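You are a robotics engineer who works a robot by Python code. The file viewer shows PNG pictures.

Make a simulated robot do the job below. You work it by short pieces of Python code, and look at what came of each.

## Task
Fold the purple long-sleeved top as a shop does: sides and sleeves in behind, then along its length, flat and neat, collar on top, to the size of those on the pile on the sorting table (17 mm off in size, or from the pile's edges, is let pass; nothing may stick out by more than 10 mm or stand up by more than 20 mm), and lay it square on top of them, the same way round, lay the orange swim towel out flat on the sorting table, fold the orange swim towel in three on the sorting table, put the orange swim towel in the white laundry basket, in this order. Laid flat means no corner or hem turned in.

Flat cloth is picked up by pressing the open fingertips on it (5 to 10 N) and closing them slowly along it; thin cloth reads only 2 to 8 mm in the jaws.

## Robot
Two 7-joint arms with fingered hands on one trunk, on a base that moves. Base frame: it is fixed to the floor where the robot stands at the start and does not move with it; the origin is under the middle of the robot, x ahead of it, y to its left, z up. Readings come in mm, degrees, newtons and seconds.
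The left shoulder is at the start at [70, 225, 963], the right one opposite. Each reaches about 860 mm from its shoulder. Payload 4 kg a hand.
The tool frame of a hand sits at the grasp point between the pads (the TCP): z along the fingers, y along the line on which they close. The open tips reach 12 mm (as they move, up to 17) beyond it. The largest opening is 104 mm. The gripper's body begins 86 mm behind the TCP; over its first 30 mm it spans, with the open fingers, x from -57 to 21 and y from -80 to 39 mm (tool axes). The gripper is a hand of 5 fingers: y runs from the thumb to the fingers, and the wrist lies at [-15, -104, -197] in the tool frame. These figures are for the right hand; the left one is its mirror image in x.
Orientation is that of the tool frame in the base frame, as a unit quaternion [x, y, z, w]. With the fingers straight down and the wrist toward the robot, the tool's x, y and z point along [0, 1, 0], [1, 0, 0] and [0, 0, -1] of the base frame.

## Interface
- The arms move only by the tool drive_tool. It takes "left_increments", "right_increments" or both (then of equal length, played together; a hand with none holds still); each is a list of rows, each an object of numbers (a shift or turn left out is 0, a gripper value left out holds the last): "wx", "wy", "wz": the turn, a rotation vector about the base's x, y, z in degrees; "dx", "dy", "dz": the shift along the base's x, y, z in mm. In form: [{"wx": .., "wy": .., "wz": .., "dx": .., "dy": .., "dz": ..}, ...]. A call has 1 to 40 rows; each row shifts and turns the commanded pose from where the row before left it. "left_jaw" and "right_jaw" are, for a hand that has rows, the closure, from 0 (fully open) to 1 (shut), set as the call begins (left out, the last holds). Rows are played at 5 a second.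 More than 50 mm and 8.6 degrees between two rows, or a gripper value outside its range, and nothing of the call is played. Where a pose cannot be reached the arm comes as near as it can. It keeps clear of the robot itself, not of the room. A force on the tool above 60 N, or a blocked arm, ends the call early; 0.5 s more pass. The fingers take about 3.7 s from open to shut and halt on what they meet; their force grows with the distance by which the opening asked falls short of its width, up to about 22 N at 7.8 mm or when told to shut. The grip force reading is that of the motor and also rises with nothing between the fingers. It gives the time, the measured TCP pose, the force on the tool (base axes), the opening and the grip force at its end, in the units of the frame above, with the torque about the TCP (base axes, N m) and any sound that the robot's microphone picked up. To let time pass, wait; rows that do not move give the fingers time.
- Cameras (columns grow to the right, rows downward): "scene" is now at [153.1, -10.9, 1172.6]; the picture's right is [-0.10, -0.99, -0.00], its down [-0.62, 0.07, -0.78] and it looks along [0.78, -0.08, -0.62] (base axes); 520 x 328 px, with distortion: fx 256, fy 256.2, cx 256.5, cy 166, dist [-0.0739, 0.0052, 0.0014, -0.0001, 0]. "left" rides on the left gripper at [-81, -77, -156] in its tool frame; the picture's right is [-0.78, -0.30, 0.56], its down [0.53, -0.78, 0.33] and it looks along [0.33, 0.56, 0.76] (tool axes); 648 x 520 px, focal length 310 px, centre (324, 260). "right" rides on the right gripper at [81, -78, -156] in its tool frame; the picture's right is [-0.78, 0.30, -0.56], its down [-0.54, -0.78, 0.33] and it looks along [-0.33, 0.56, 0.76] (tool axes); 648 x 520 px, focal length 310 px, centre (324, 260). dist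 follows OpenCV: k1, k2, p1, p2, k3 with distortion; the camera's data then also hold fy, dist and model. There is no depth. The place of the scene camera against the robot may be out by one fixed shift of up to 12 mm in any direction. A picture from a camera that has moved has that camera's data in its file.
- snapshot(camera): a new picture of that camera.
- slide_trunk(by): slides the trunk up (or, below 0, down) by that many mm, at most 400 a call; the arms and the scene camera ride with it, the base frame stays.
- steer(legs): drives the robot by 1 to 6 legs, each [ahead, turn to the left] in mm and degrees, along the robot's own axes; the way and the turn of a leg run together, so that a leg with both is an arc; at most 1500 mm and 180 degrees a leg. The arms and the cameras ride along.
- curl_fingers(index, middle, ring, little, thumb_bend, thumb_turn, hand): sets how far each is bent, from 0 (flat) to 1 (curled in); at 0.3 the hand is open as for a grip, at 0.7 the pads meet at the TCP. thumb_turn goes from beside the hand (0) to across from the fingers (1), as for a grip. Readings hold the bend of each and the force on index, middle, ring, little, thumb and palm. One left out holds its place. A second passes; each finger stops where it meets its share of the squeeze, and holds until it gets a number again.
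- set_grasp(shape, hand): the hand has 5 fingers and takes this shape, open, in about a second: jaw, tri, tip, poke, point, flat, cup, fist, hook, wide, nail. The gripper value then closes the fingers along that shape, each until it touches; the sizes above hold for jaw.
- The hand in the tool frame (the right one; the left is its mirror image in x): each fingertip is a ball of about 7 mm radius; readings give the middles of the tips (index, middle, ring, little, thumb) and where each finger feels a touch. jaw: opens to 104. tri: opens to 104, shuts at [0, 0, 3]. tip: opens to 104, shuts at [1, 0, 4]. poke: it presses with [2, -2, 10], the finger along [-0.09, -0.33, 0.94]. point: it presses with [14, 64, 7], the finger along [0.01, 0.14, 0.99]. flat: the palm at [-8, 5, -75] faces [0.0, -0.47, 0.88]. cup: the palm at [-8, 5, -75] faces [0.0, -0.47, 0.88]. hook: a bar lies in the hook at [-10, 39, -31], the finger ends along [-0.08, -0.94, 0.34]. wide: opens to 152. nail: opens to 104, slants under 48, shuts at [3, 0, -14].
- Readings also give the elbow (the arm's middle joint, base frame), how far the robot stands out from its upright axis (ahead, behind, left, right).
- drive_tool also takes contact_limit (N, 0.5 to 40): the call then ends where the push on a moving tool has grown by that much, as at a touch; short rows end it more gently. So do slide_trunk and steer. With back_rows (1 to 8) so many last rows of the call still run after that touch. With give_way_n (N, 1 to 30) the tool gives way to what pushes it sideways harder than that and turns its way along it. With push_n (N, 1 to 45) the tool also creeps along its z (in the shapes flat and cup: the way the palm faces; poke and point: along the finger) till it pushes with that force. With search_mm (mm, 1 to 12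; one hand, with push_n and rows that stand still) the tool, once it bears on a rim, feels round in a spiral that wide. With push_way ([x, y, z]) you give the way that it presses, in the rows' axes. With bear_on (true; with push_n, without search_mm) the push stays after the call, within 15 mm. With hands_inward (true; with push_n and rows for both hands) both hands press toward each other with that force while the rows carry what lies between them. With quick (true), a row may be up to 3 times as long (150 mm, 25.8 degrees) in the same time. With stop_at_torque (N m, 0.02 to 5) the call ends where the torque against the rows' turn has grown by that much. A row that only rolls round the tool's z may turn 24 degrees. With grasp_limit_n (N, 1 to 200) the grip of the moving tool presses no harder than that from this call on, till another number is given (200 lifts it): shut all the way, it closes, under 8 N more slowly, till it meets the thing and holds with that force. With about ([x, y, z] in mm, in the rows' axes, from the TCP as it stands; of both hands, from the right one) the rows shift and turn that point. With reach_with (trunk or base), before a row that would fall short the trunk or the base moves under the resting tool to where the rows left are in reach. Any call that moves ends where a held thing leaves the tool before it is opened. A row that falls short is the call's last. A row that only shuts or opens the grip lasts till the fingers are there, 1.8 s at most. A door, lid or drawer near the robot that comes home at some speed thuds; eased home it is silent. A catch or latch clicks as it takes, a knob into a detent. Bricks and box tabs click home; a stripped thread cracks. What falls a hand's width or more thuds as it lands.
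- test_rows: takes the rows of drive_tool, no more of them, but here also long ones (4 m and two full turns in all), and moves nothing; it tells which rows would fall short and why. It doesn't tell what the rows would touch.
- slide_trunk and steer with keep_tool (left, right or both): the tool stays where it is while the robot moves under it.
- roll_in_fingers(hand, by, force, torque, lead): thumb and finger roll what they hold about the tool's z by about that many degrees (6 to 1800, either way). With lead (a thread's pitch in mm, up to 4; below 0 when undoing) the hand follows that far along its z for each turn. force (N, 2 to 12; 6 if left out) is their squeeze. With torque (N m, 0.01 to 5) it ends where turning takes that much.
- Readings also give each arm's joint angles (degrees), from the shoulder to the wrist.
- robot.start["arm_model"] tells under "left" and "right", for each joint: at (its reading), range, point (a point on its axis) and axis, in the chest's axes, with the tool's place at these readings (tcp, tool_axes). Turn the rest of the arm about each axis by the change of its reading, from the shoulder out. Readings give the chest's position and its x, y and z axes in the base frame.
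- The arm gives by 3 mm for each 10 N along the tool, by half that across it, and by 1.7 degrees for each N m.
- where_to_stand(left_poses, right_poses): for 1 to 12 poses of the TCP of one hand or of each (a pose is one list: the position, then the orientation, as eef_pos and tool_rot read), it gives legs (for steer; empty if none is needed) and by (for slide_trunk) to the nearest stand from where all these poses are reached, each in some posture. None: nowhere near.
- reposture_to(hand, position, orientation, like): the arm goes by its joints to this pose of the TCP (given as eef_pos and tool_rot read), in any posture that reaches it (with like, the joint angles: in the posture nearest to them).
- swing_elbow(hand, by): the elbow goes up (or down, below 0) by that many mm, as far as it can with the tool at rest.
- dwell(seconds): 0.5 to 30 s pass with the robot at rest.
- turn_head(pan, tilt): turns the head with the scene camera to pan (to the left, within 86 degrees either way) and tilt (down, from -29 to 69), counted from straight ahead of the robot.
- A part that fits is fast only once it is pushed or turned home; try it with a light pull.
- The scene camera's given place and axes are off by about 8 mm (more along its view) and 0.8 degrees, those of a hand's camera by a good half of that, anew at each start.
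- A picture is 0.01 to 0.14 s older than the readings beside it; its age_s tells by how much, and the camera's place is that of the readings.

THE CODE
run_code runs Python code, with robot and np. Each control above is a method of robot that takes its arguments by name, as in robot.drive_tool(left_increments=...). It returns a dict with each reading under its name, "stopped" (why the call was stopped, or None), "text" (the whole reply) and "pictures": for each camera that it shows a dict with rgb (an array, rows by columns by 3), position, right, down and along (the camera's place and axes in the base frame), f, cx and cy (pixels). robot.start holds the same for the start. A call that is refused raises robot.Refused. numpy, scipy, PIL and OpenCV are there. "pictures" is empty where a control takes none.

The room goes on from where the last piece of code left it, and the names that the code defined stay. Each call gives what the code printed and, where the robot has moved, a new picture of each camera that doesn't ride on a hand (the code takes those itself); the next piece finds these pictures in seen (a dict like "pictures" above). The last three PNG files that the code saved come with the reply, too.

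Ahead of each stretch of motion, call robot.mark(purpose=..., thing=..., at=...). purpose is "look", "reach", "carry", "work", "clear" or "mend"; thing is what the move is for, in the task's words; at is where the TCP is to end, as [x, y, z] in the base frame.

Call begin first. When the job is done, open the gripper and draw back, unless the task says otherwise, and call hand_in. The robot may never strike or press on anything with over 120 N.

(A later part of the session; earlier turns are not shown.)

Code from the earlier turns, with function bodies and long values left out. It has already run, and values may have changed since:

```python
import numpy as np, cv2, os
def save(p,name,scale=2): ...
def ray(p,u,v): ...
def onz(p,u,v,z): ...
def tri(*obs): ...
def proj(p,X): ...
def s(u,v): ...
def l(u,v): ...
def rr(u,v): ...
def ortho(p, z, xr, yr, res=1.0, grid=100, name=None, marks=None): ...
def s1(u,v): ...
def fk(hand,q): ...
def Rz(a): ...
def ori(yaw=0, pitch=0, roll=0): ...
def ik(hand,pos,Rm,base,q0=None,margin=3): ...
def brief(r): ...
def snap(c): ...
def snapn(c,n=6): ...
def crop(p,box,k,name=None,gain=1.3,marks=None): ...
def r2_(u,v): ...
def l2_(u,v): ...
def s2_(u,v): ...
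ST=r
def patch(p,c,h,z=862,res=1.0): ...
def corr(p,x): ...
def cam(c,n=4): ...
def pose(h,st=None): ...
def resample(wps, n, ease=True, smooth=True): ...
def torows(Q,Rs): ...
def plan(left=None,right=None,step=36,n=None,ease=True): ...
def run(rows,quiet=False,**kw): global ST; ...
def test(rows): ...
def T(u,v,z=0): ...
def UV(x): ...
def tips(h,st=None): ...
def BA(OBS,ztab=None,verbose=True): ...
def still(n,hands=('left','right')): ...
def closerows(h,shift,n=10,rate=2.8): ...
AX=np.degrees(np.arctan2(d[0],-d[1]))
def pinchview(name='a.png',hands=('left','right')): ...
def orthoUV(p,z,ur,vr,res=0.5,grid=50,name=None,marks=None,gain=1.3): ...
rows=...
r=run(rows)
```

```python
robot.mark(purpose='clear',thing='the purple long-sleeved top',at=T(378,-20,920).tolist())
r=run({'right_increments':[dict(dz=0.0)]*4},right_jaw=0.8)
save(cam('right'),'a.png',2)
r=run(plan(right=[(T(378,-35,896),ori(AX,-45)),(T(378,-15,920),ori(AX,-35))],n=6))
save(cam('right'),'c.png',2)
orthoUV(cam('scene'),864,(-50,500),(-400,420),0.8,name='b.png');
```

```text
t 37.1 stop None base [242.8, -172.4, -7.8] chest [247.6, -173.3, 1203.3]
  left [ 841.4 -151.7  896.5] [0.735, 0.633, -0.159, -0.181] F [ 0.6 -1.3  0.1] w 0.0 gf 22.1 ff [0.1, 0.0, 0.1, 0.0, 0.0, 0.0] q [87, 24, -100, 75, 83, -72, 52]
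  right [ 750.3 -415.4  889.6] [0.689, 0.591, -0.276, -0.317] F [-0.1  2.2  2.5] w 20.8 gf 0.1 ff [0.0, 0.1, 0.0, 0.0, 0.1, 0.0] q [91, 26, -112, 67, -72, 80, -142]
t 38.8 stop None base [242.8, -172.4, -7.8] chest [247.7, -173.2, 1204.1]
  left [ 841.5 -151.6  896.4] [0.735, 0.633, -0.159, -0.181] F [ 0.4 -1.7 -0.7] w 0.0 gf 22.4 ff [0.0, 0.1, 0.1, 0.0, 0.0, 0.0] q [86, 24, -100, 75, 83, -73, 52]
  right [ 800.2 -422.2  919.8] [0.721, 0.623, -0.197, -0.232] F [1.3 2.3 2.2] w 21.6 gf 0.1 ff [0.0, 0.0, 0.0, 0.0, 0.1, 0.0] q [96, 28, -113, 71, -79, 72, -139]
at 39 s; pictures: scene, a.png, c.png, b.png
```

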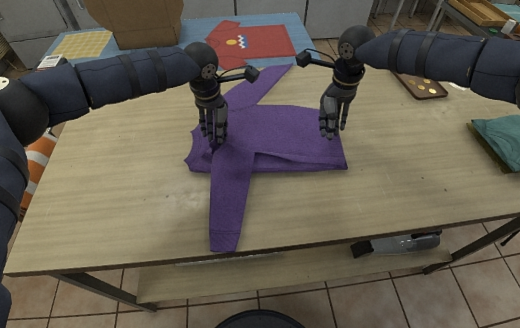

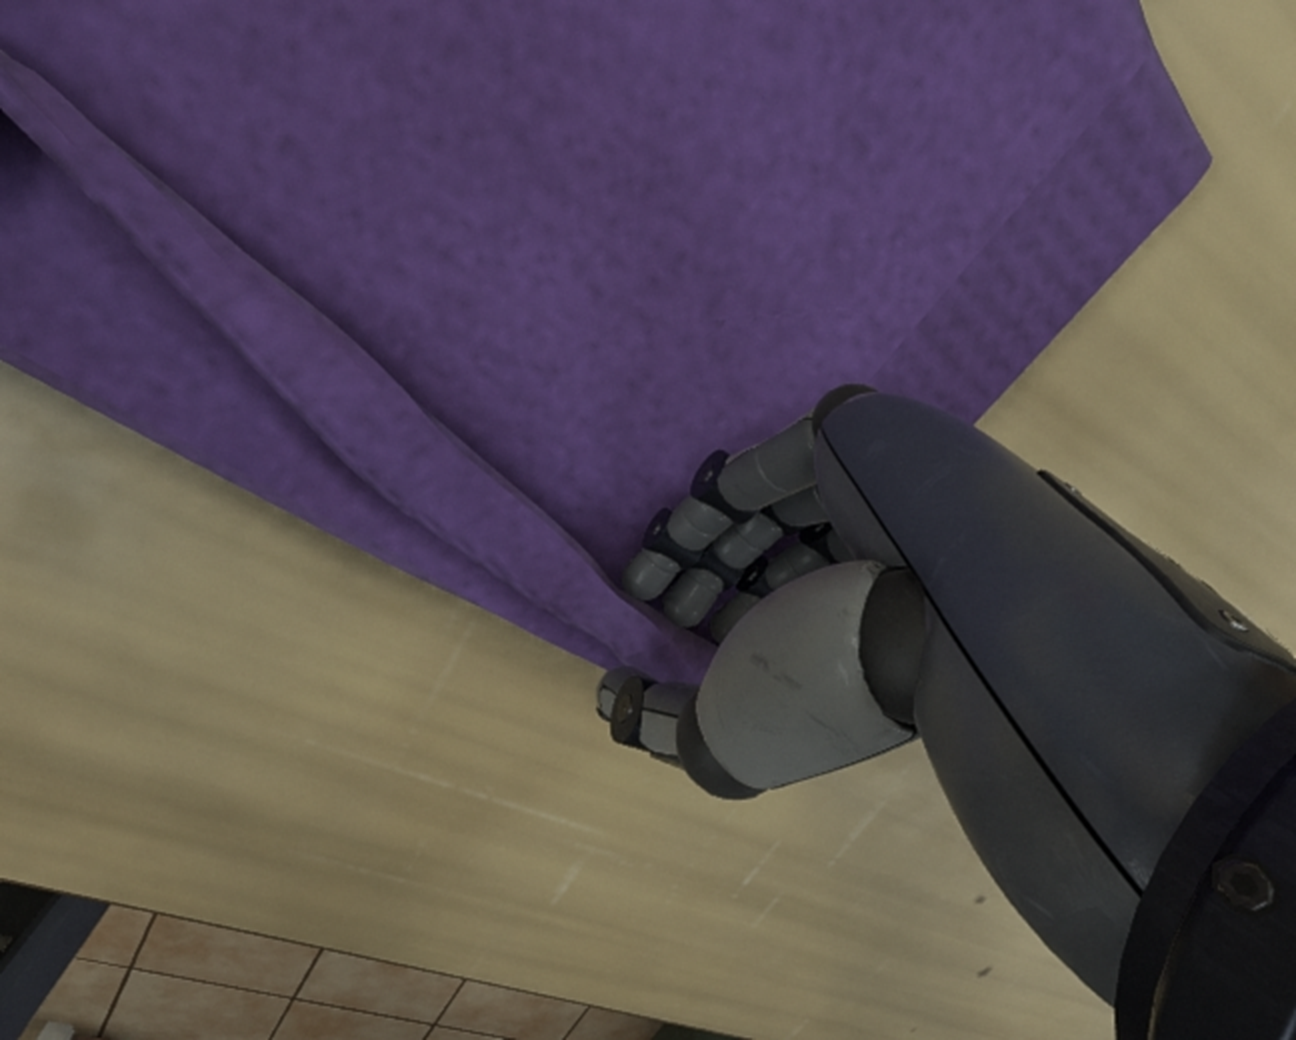

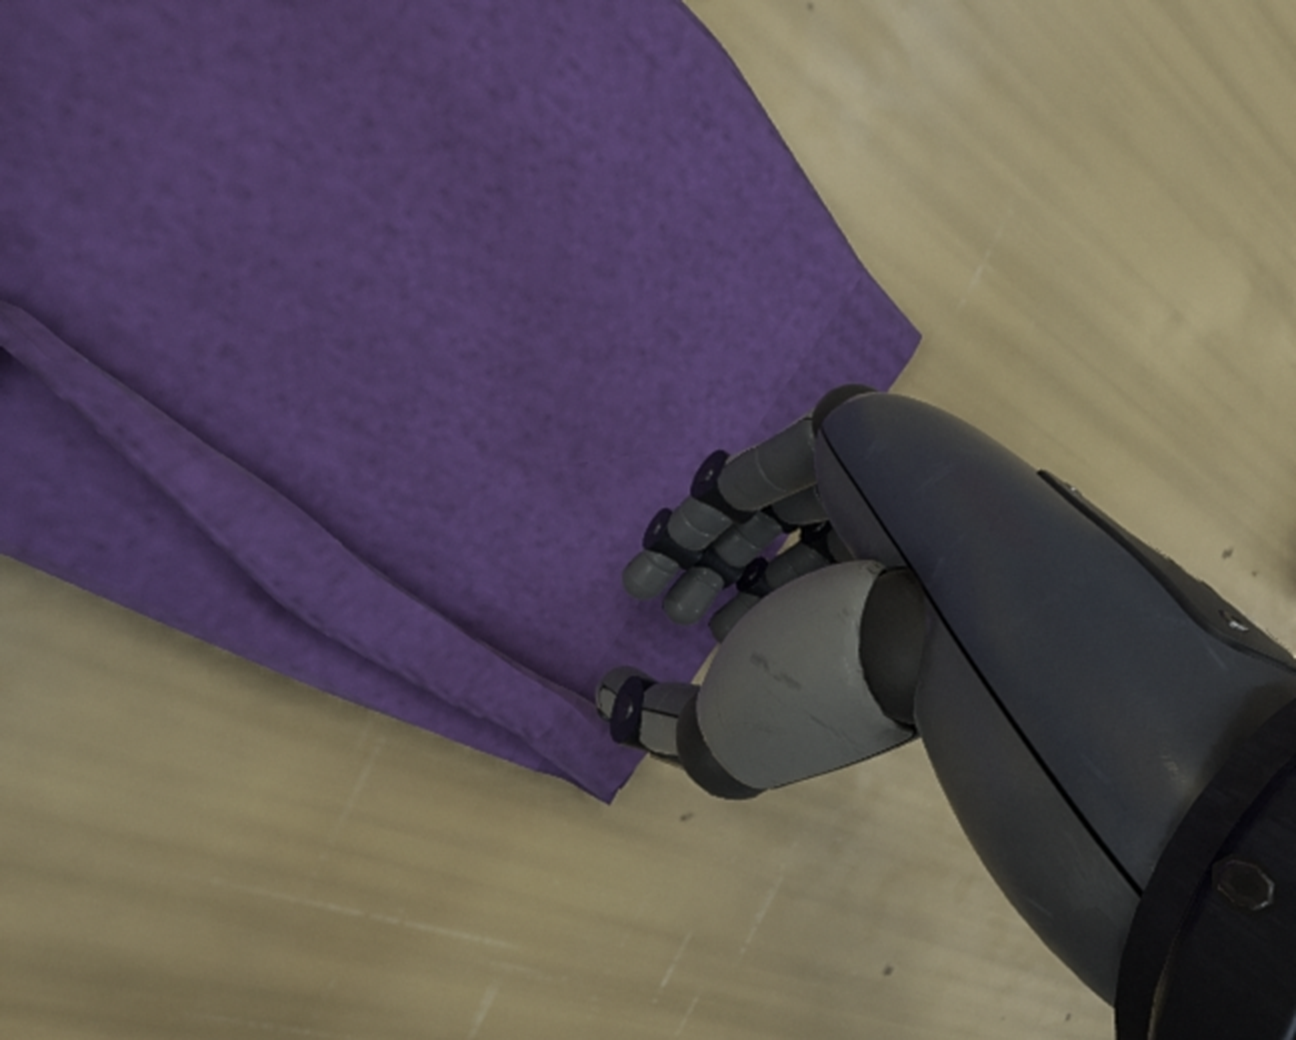

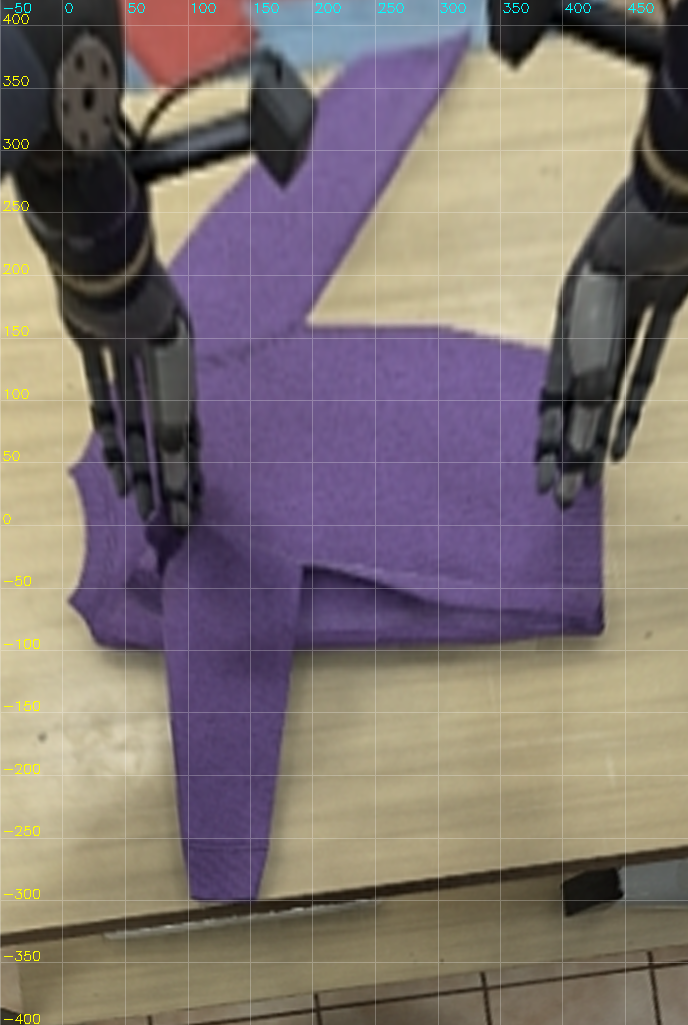

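```python
robot.mark(purpose='clear',thing='the purple long-sleeved top',at=T(104,-14,890).tolist())
r=run({'left_increments':[dict(dz=-3.0),dict(dz=-3.0),dict(dz=0.0),dict(dz=0.0)]},left_jaw=0.75)
rows=plan(left=[(T(100,0,925),ori(AX,-25)),(T(30,70,990),ori(AX,-5)),(T(-10,90,1000),ori(AX,0))],
          right=[(T(330,-80,960),ori(AX,-18)),(T(190,-230,945),ori(AX,-2)),(T(128,-268,900),ori(AX,2))],n=15)
test(rows)
robot.mark(purpose='reach',thing='the purple long-sleeved top',at=T(128,-268,900).tolist())
r=run(rows,right_jaw=0.72)
pl=cam('left'); save(pl,'a.png',2)
orthoUV(cam('right'),864,(20,260),(-340,-140),0.3,grid=20,name='b.png',marks=tips('right'))
orthoUV(pl,866,(-20,460),(-330,200),0.6,grid=50,name='c.png');
```

```text
t 40.0 stop None base [242.8, -172.4, -7.8] chest [247.9, -173.3, 1205.8]
  left [ 841.5 -151.8  890.5] [0.735, 0.633, -0.16, -0.182] F [-0.5  0.   0.5] w 26.8 gf 0.1 ff [0.1, 0.1, 0.0, 0.0, 0.0, 0.0] q [86, 24, -101, 74, 83, -71, 52]
  right [ 800.3 -422.4  919.9] [0.721, 0.622, -0.198, -0.232] F [1.6 2.3 2.5] w 21.6 gf 0.0 ff [0.0, 0.0, 0.0, 0.0, 0.1, 0.0] q [96, 28, -113, 71, -79, 71, -139]
every row is in reach
left fingertips at the last pose, as now bent (base frame): [[980.0, -62.0, 996.0], [984.0, -46.0, 996.0], [986.0, -30.0, 999.0], [989.0, -15.0, 1012.0], [940.0, -51.0, 997.0]]
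right fingertips at the last pose, as now bent (base frame): [[606.0, -135.0, 897.0], [603.0, -152.0, 897.0], [600.0, -169.0, 901.0], [600.0, -183.0, 913.0], [569.0, -136.0, 896.0]]
t 43.5 stop None base [242.8, -172.4, -7.8] chest [248.0, -172.7, 1202.6]
  left [961.6 -53.  999.9] [0.756, 0.654, 0.0, -0.002] F [ 0.  -0.8  0.7] w 26.2 gf 0.1 ff [0.1, 0.0, 0.0, 0.0, 0.0, 0.0] q [95, 39, -99, 80, 68, -58, 49]
  right [ 587.2 -137.9  900.2] [0.756, 0.654, 0.01, 0.017] F [0.5 0.6 1.2] w 28.4 gf 0.0 ff [0.0, 0.0, 0.1, 0.1, 0.1, 0.0] q [90, -7, -112, 122, -130, 99, -46]
at 43 s; pictures: scene, a.png, b.png, c.png
```

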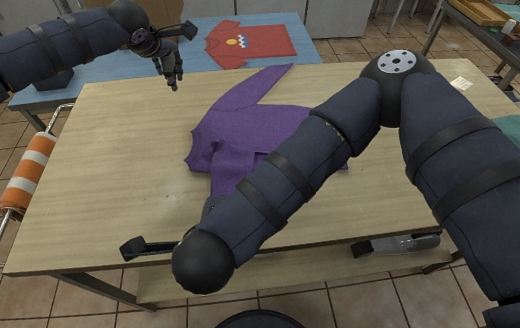

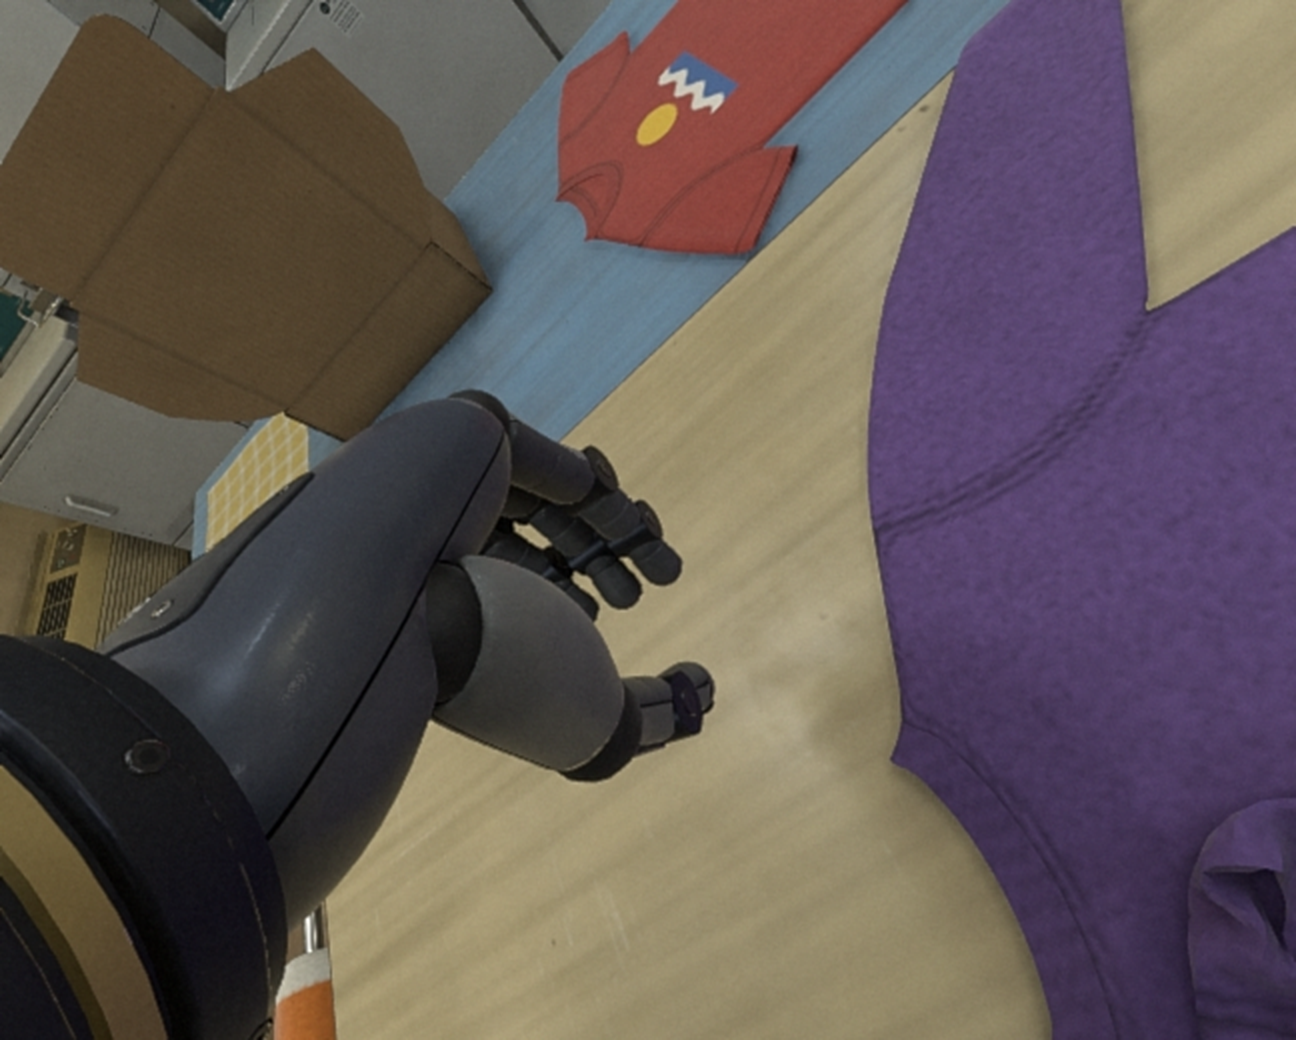

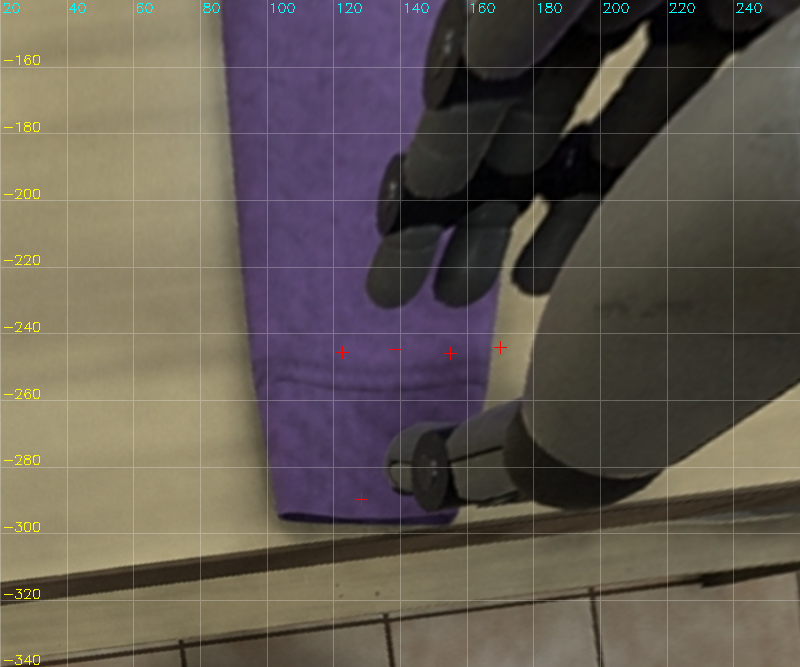

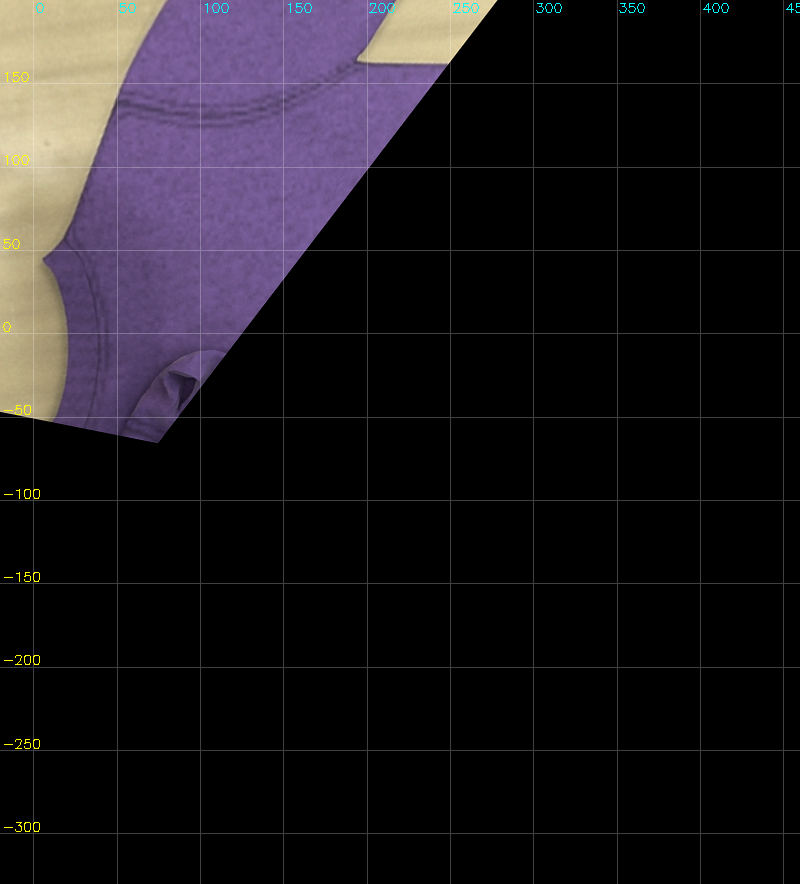

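```python
robot.mark(purpose='reach',thing='the purple long-sleeved top',at=T(128,-266,873).tolist())
r=run(plan(right=[(T(127,-266,879),ori(AX,1.5))],n=3),quiet=True)
r=run({'right_increments':[dict(dz=-3.0),dict(dz=-2.0)]+[dict(dz=0.0)]*3},push_n=7)
robot.mark(purpose='work',thing='the purple long-sleeved top',at=T(135,-235,920).tolist())
r=run({'right_increments':closerows('right',10,n=8)},push_n=7,right_jaw=1)
print(r['right_fingertips'])
r=run(plan(right=[(T(135,-232,925),ori(AX+4,0))],n=4))
save(cam('right'),'a.png',2); pinchview('b.png',('right',))
```

```text
t 46.0 stop None base [242.8, -172.4, -7.8] chest [247.5, -173.2, 1203.0]
  left [960.9 -53.4 999.9] [0.756, 0.654, 0.0, -0.002] F [ 0.4 -1.4  0.9] w 26.2 gf 0.0 ff [0.0, 0.1, 0.0, 0.1, 0.0, 0.1] q [95, 39, -99, 80, 68, -58, 49]
  right [ 588.7 -137.6  873.6] [0.756, 0.654, 0.012, 0.008] F [ 0.2 -0.4  5.3] w 30.6 gf 0.0 ff [0.1, 0.1, 0.0, 0.1, 0.1, 0.0] q [83, -5, -113, 120, -137, 100, -49]
t 48.1 stop None base [242.8, -172.4, -7.8] chest [247.4, -173.0, 1203.0]
  left [ 960.8  -53.2 1000. ] [0.756, 0.654, 0.0, -0.002] F [ 0.5 -1.2  0.8] w 26.2 gf 0.0 ff [0.1, 0.0, 0.0, 0.0, 0.0, 0.0] q [95, 39, -99, 80, 68, -58, 49]
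  right [ 598.3 -138.4  872.8] [0.757, 0.653, 0.012, 0.008] F [-0.3  1.   5.5] w 0.0 gf 22.2 ff [0.1, 0.1, 0.0, 0.1, 0.0, 0.1] q [83, -4, -113, 119, -137, 98, -50]
[[6.7, 2.2, 3.3], [-11.9, 1.3, 3.3], [-27.7, -1.0, 1.5], [-41.5, 0.3, -11.8], [-0.2, -8.1, 1.8]]
t 49.4 stop None base [242.8, -172.4, -7.8] chest [247.8, -173.1, 1203.7]
  left [961.1 -53.3 999.7] [0.756, 0.654, 0.0, -0.002] F [ 1.2 -2.   0.8] w 26.2 gf 0.1 ff [0.1, 0.0, 0.0, 0.0, 0.1, 0.0] q [95, 39, -99, 80, 68, -58, 49]
  right [ 621.7 -150.5  923.5] [0.735, 0.678, -0.001, -0.002] F [ 0.4  1.1 -0.5] w 0.0 gf 21.6 ff [0.1, 0.0, 0.0, 0.0, 0.0, 0.0] q [88, 2, -105, 121, -132, 96, -61]
at 50 s; pictures: scene, a.png, b.png
```

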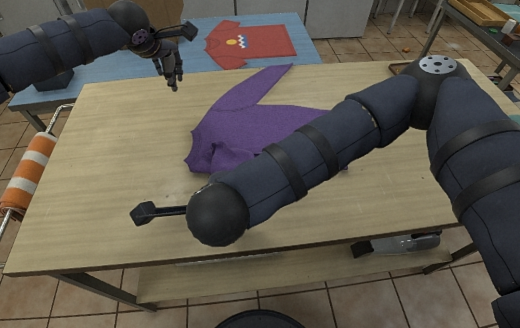

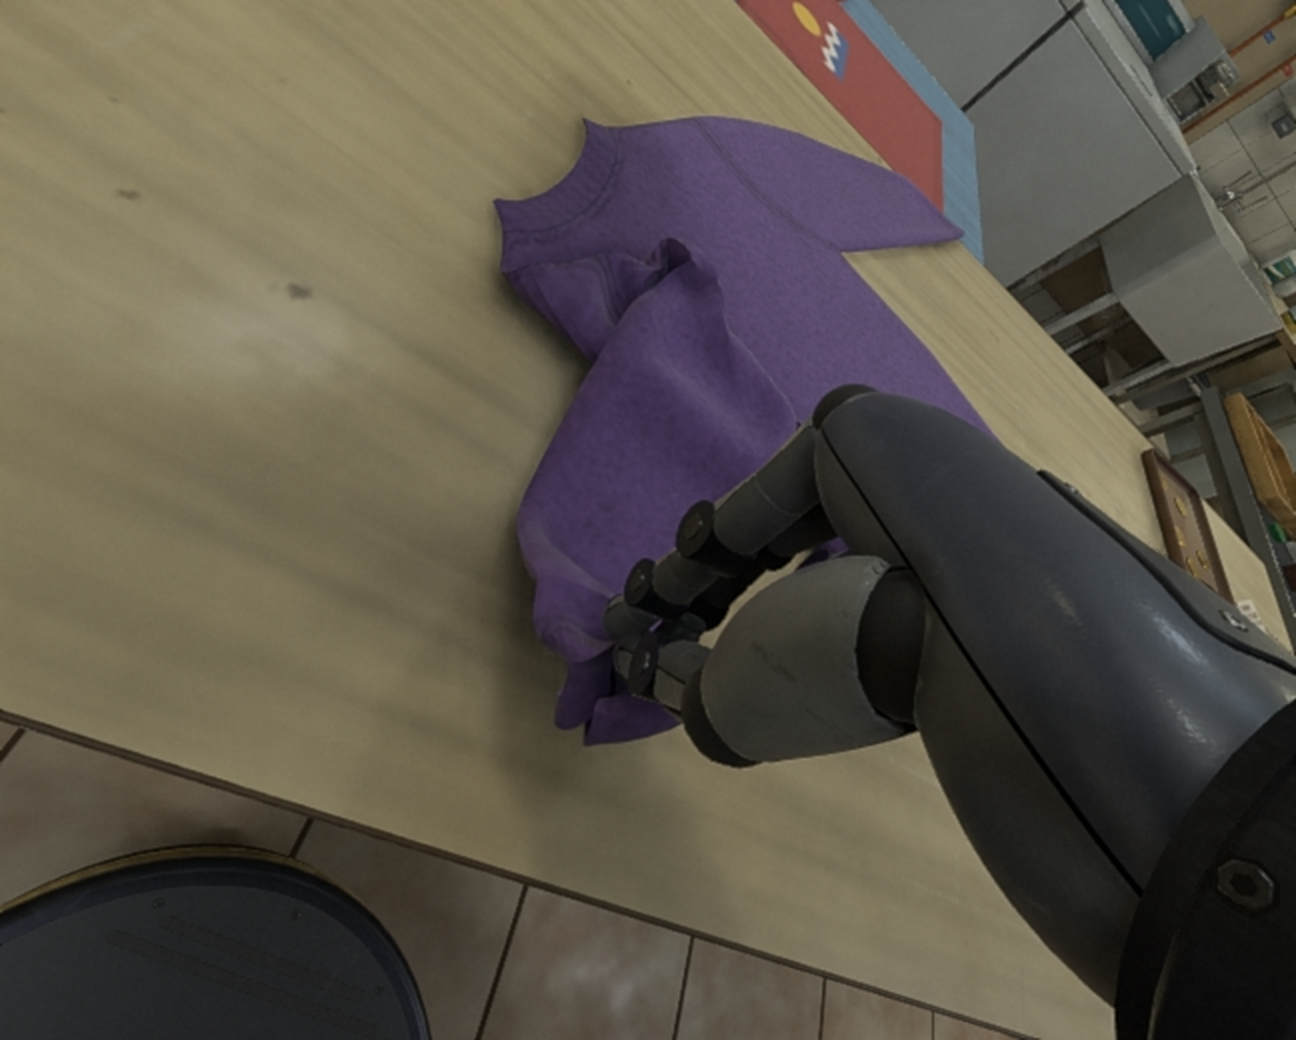

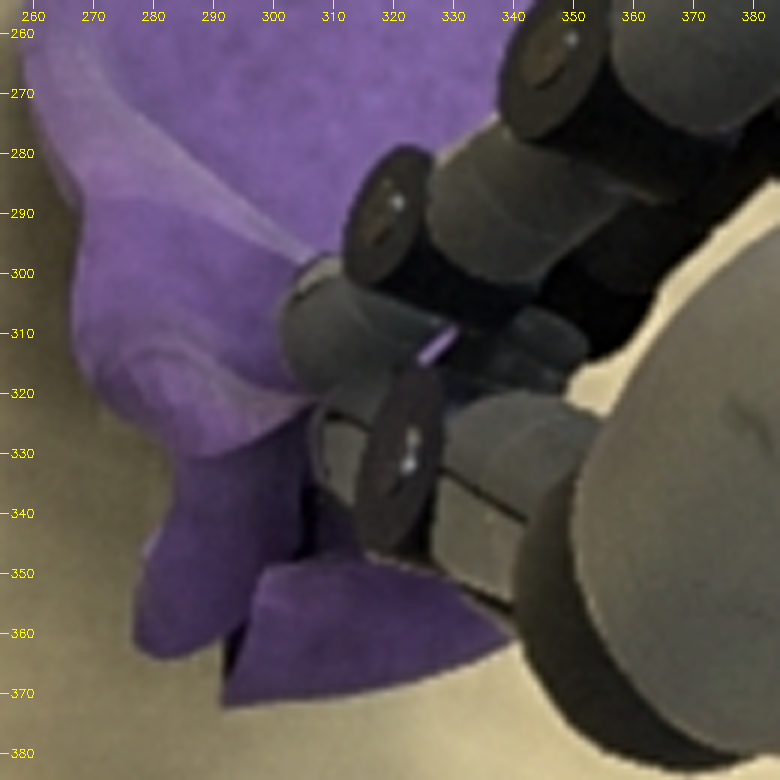

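```python
robot.mark(purpose='work',thing='the purple long-sleeved top',at=T(325,15,980).tolist())
rows=plan(right=[(T(152,-150,1035),ori(AX+15,0)),(T(215,-30,1092),ori(AX+35,0)),(T(282,36,1050),ori(AX+55,0)),(T(320,22,985),ori(AX+68,0))],step=26)
test(rows)
r=run(rows)
save(cam('right'),'a.png',2); save(cam('scene'),'b.png',3); save(cam('left'),'c.png',2)
```

```text
right hand would fall short: row 14, 15, 16, 17, 18, 19 (row 14: joint 7 at its end (1 is at the shoulder); short by 11.0 mm and 2.0 degrees; another posture of the arm reaches the last pose; with reach_with the robot looks for a place from which the rows are in reach)
right fingertips at the last pose, as now bent (base frame): [[841.0, -366.0, 981.0], [855.0, -375.0, 981.0], [869.0, -386.0, 984.0], [882.0, -391.0, 997.0], [843.0, -378.0, 983.0]]
t 52.9 stop None base [242.8, -172.4, -7.8] chest [247.7, -173.0, 1203.7]
  left [961.1 -53.2 999.8] [0.756, 0.654, 0.0, -0.002] F [ 0.9 -0.9  1.1] w 26.2 gf 0.1 ff [0.0, 0.1, 0.0, 0.1, 0.0, 0.0] q [95, 39, -99, 80, 68, -58, 49]
  right [ 855.  -312.7 1069.1] [0.43, 0.903, 0.0, 0.001] F [1.1 1.1 1.4] w 0.0 gf 22.2 ff [0.1, 0.0, 0.0, 0.0, 0.0, 0.0] q [94, 31, -86, 84, -92, 60, -172]
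at 54 s; pictures: scene, a.png, b.png, c.png
```

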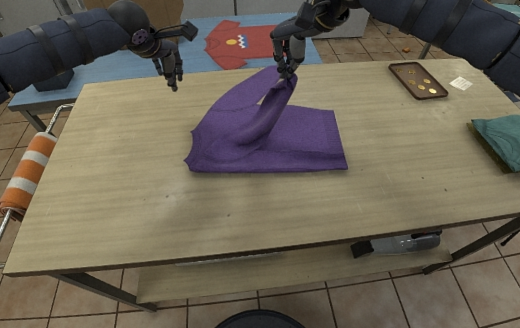

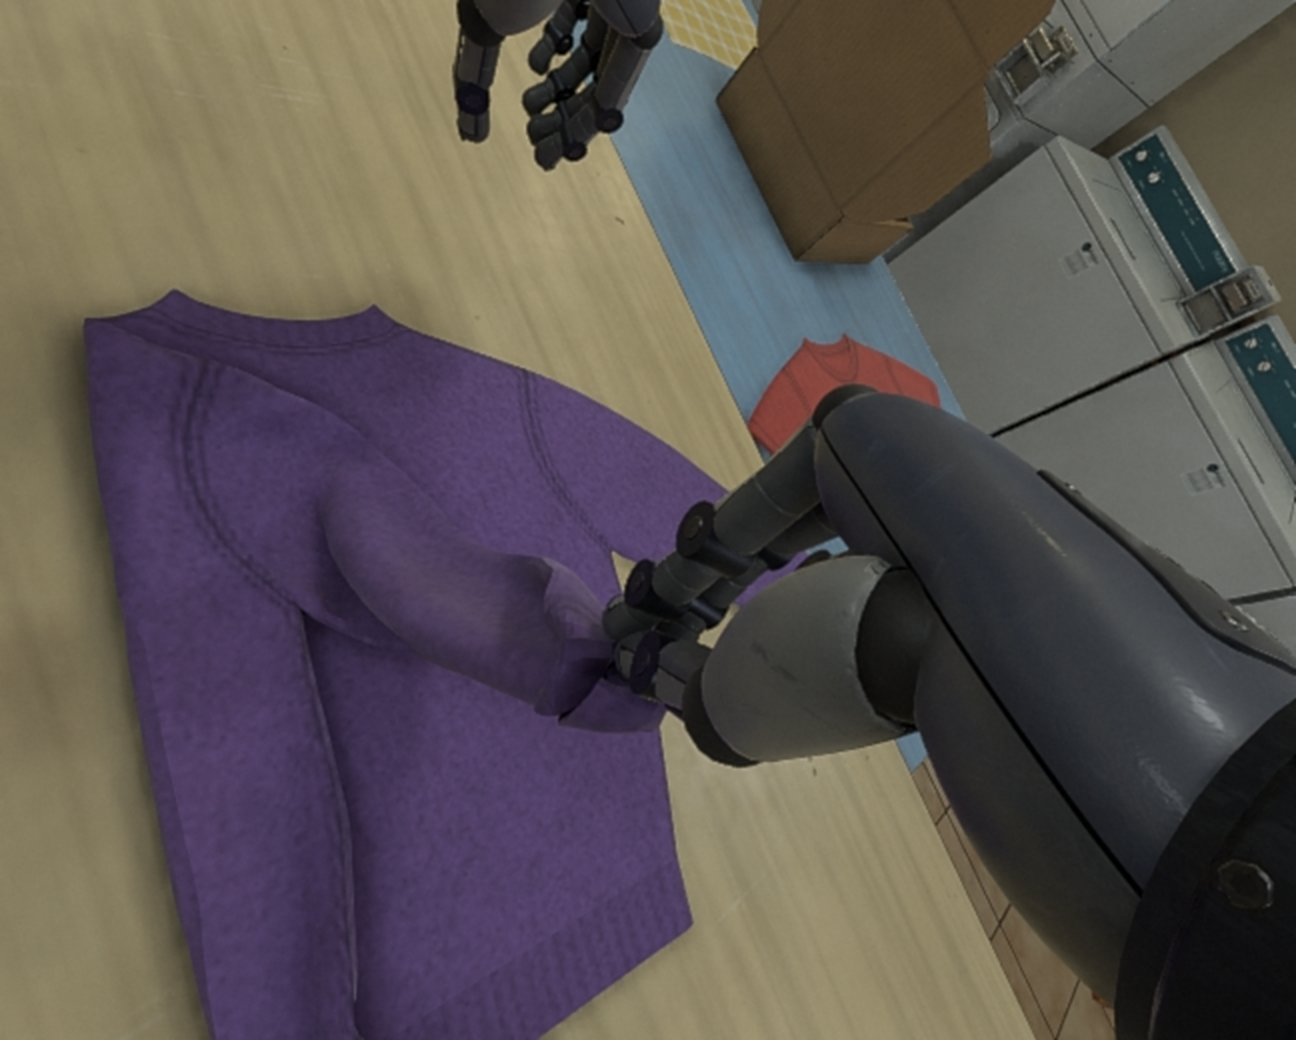

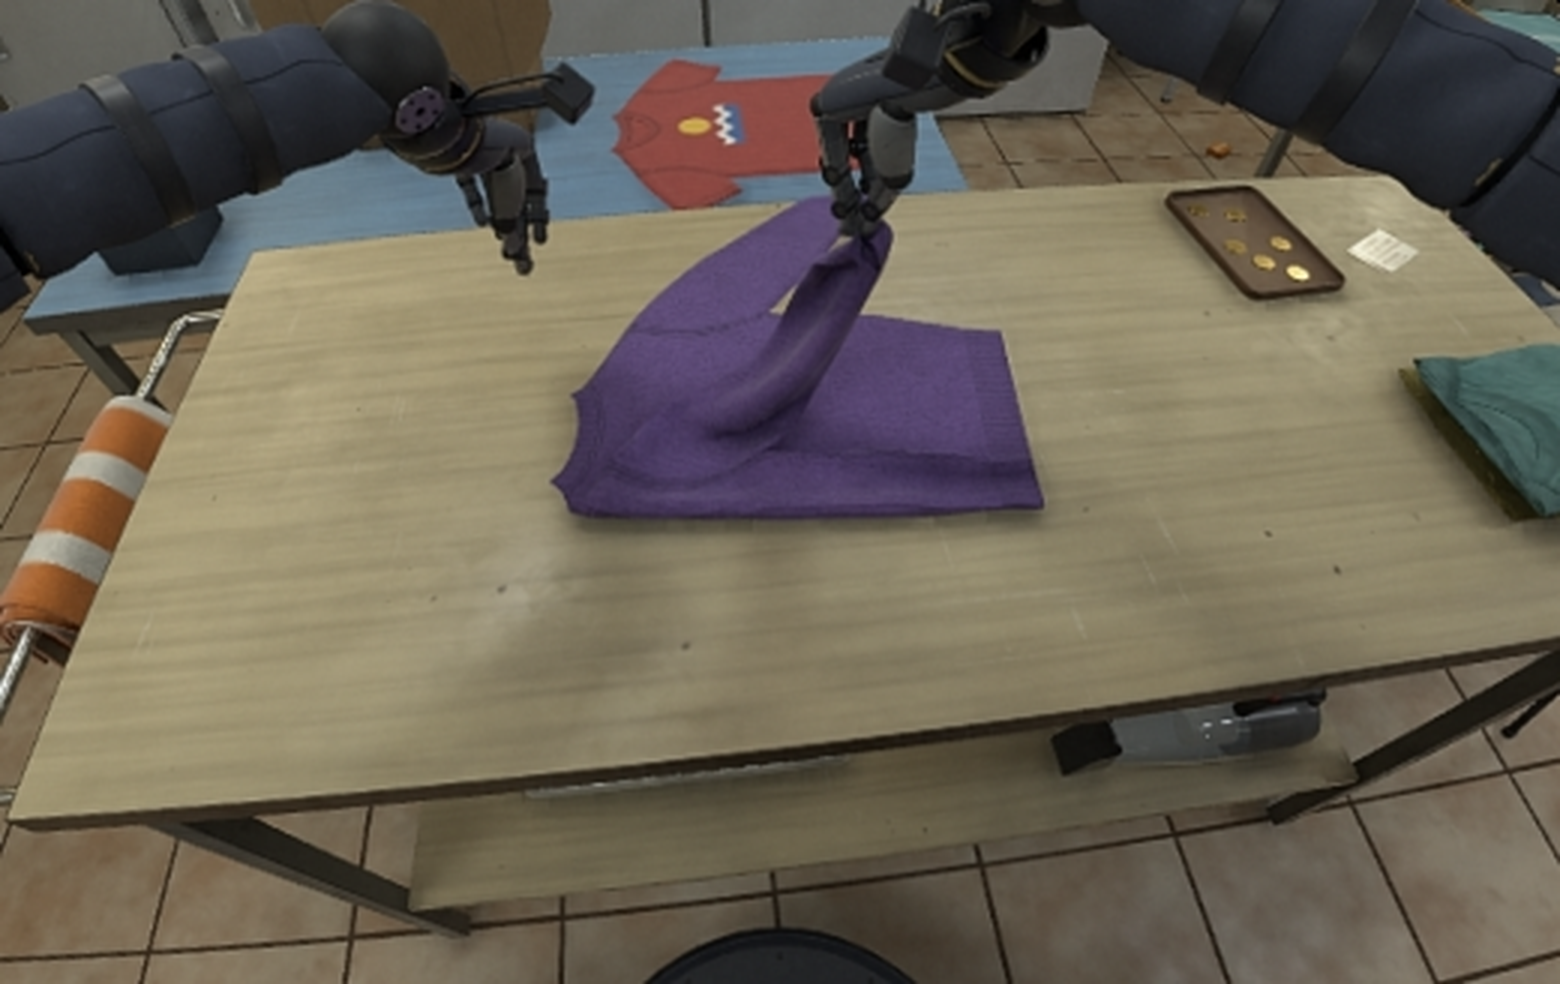

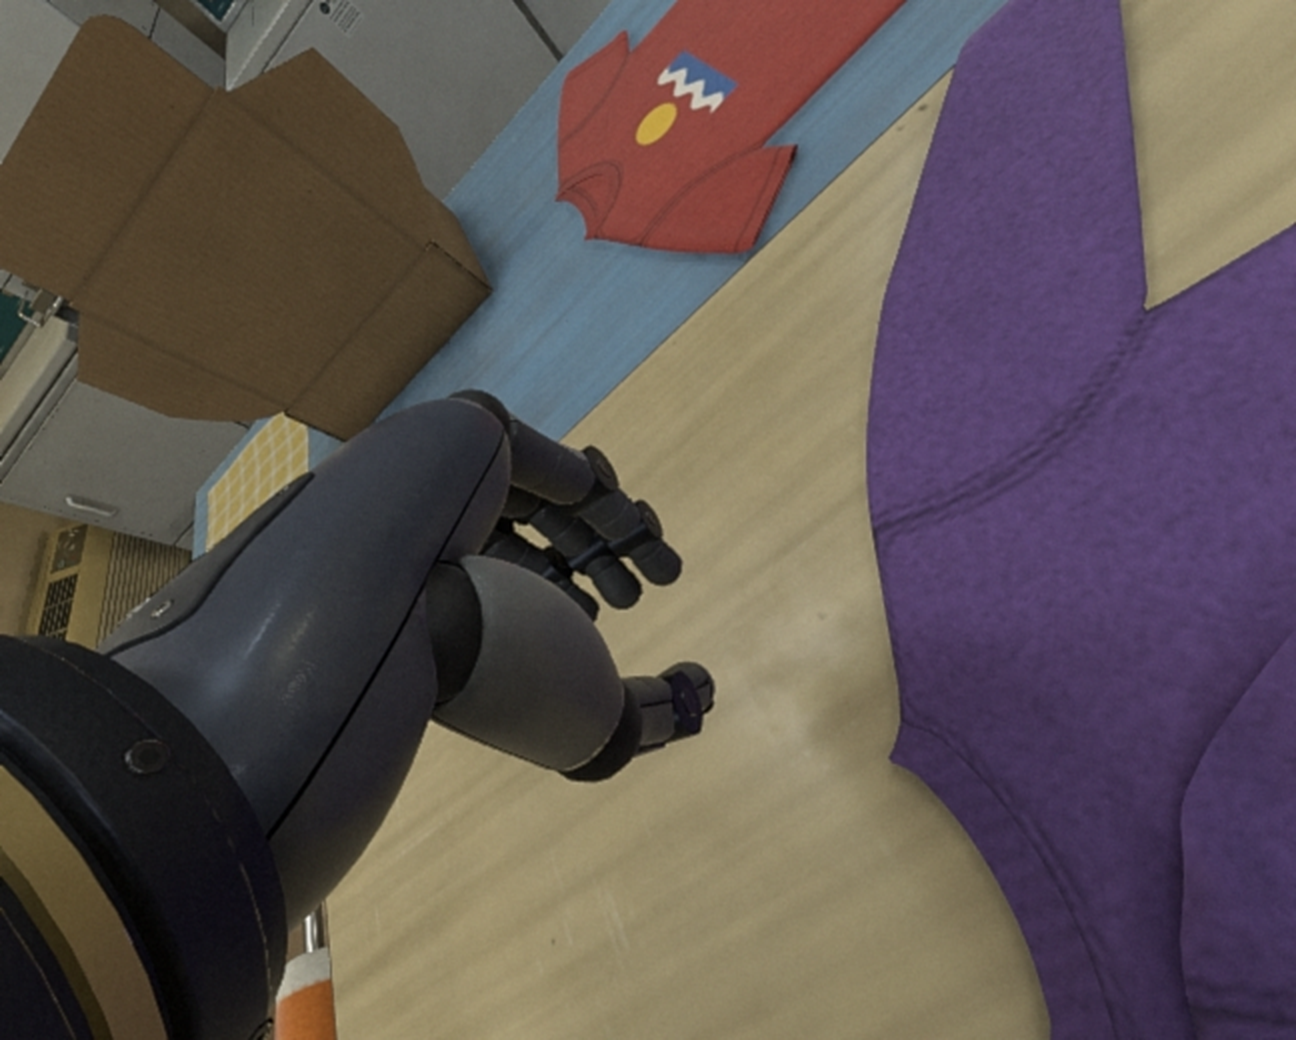

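```python
def yawof(R): return np.degrees(np.arctan2(R[1,1],R[0,1]))
print(UV(pose('right')[0]),yawof(pose('right')[1]))
orthoUV(cam('right'),866,(-20,460),(-150,200),0.45,grid=50,name='a.png')
def ok(rows):
    t=robot.test_rows(**{k:v[:40] for k,v in rows.items()}); s_=t['text'].split('\n')[0]; good=s_.startswith('every row')
    if not good: print(t['text'][:400])
    return good
for y1,y2,y3 in [(35,30,25),(30,22,15),(25,15,8)]:
    rows=plan(right=[(T(288,42,1030),ori(y1,0)),(T(328,18,950),ori(y2,0)),(T(350,-22,890),ori(y3,0))],step=20)
    print(y1,y2,y3,ok(rows))
for ro in [-20,20]:
  for pt in [0,-20,20]:
    best=None
    for y in range(10,80,5):
        q,e,a=ik('right',T(350,-22,890),ori(y,pt,ro),(247.7,-173,-7.8,1203.7),ST['right_joint angles'])
        if e<1 and a<.3: best=(y,q)
    print(ro,pt,best)
```

```text
[261.4  22.8] 39.073354343500185
35 30 25 True
30 22 15 True
25 15 8 True
-20 0 (60, array([ 105.3,   38.7, -134.3,  102. , -117.2,   16. , -169. ]))
-20 -20 (50, array([ 109.5,   23.2, -136.8,   95.4,  -99.2,   36. , -169. ]))
-20 20 (75, array([ 103.5,   41.4, -143.8,   92.9, -136.8,  -23. , -157.4]))
20 0 (20, array([  73.3,   49.3,  -89.8,   92.5,  -92.9,   37.4, -161.6]))
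20 -20 (25, array([  75.8,   37.3,  -86. ,   75.8,  -84.3,   63.4, -169. ]))
20 20 (65, array([  95. ,   28.7, -144. ,   60.4, -159.9,  -60.6,  -99.9]))
at 56 s; pictures: scene, a.png
```

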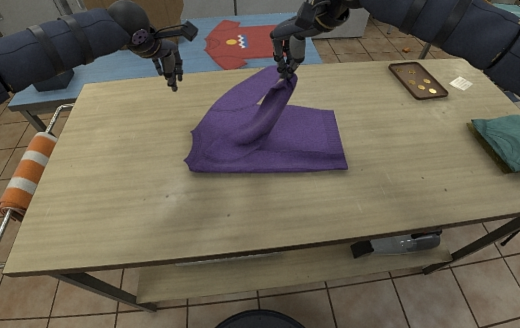

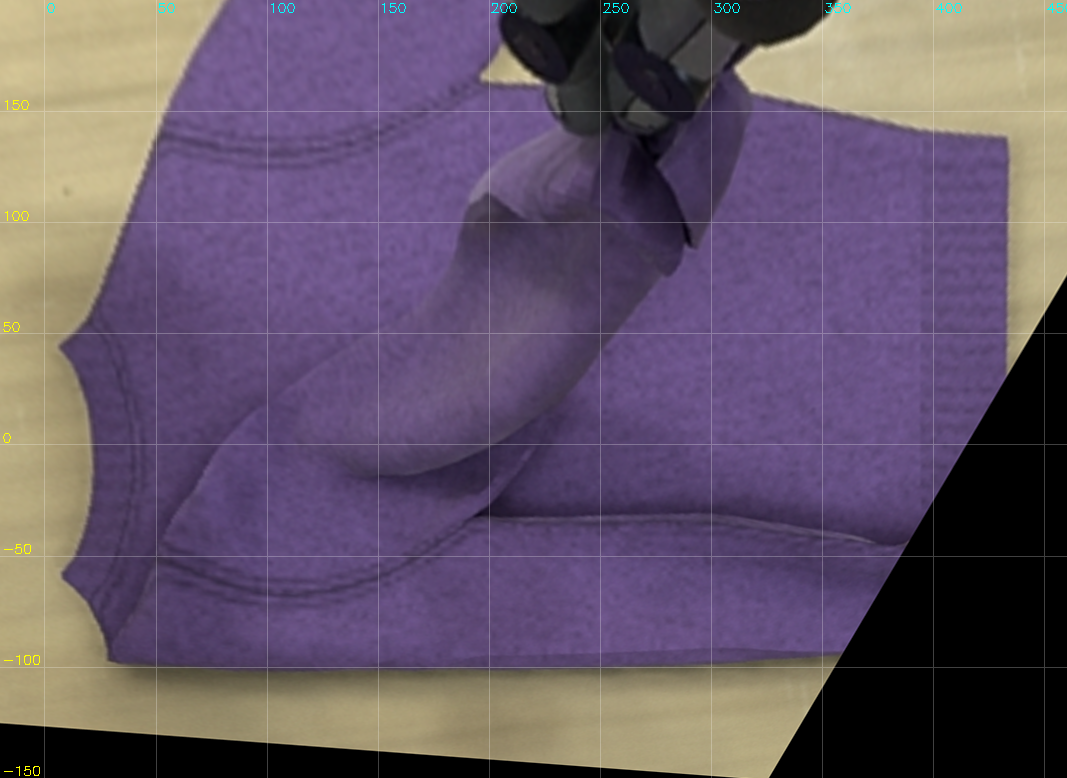

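```python
rows=plan(right=[(T(290,40,1028),ori(42,0,-8)),(T(328,14,955),ori(46,0,-14)),(T(348,-20,900),ori(48,0,-18))],step=18)
if ok(rows):
    robot.mark(purpose='work',thing='the purple long-sleeved top',at=T(348,-20,900).tolist())
    r=run(rows)
    save(cam('right'),'a.png',2); orthoUV(cam('scene'),868,(-50,500),(-200,300),0.6,name='b.png'); orthoUV(cam('right'),868,(-20,460),(-150,200),0.45,grid=50,name='c.png')
```

```text
right hand would fall short: row 1, 2, 3, 4 (row 1: joint 7 at its end (1 is at the shoulder); short by 8.0 mm and 1.0 degrees; another posture of the arm reaches the last pose; with reach_with the robot looks for a place from which the rows are in reach)
right fingertips at the last pose, as now bent (base frame): [[797.0, -387.0, 895.0], [809.0, -398.0, 899.0], [819.0, -411.0, 908.0], [827.0, -4
at 56 s; pictures: scene
```

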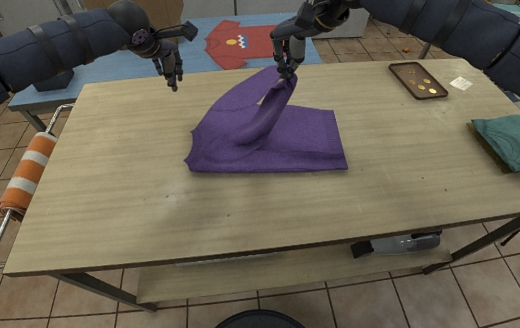

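```python
for ys in [(34,40,46),(32,35,40),(33,30,28)]:
    rows=plan(right=[(T(290,40,1028),ori(ys[0],0,-8)),(T(328,14,955),ori(ys[1],0,-14)),(T(348,-20,900),ori(ys[2],0,-18))],step=18)
    if ok(rows):
        print(ys)
        robot.mark(purpose='work',thing='the purple long-sleeved top',at=T(348,-20,900).tolist())
        r=run(rows)
        save(cam('right'),'a.png',2); orthoUV(cam('scene'),868,(-50,500),(-200,300),0.6,name='b.png'); orthoUV(cam('right'),868,(-20,460),(-150,200),0.45,grid=50,name='c.png')
        break
```

```text
(34, 40, 46)
t 58.7 stop None base [242.8, -172.4, -7.8] chest [247.9, -173.3, 1203.7]
  left [961.2 -53.5 999.8] [0.756, 0.654, 0.0, -0.002] F [ 1.3 -1.4  0.7] w 26.2 gf 0.1 ff [0.1, 0.1, 0.0, 0.0, 0.0, 0.0] q [95, 39, -99, 80, 68, -58, 49]
  right [ 799.7 -392.2  900.4] [0.367, 0.917, -0.058, 0.144] F [1.6 0.6 2.6] w 0.0 gf 21.8 ff [0.0, 0.0, 0.0, 0.0, 0.0, 0.0] q [81, 46, -98, 105, -126, 44, -167]
at 59 s; pictures: scene, a.png, b.png, c.png
```

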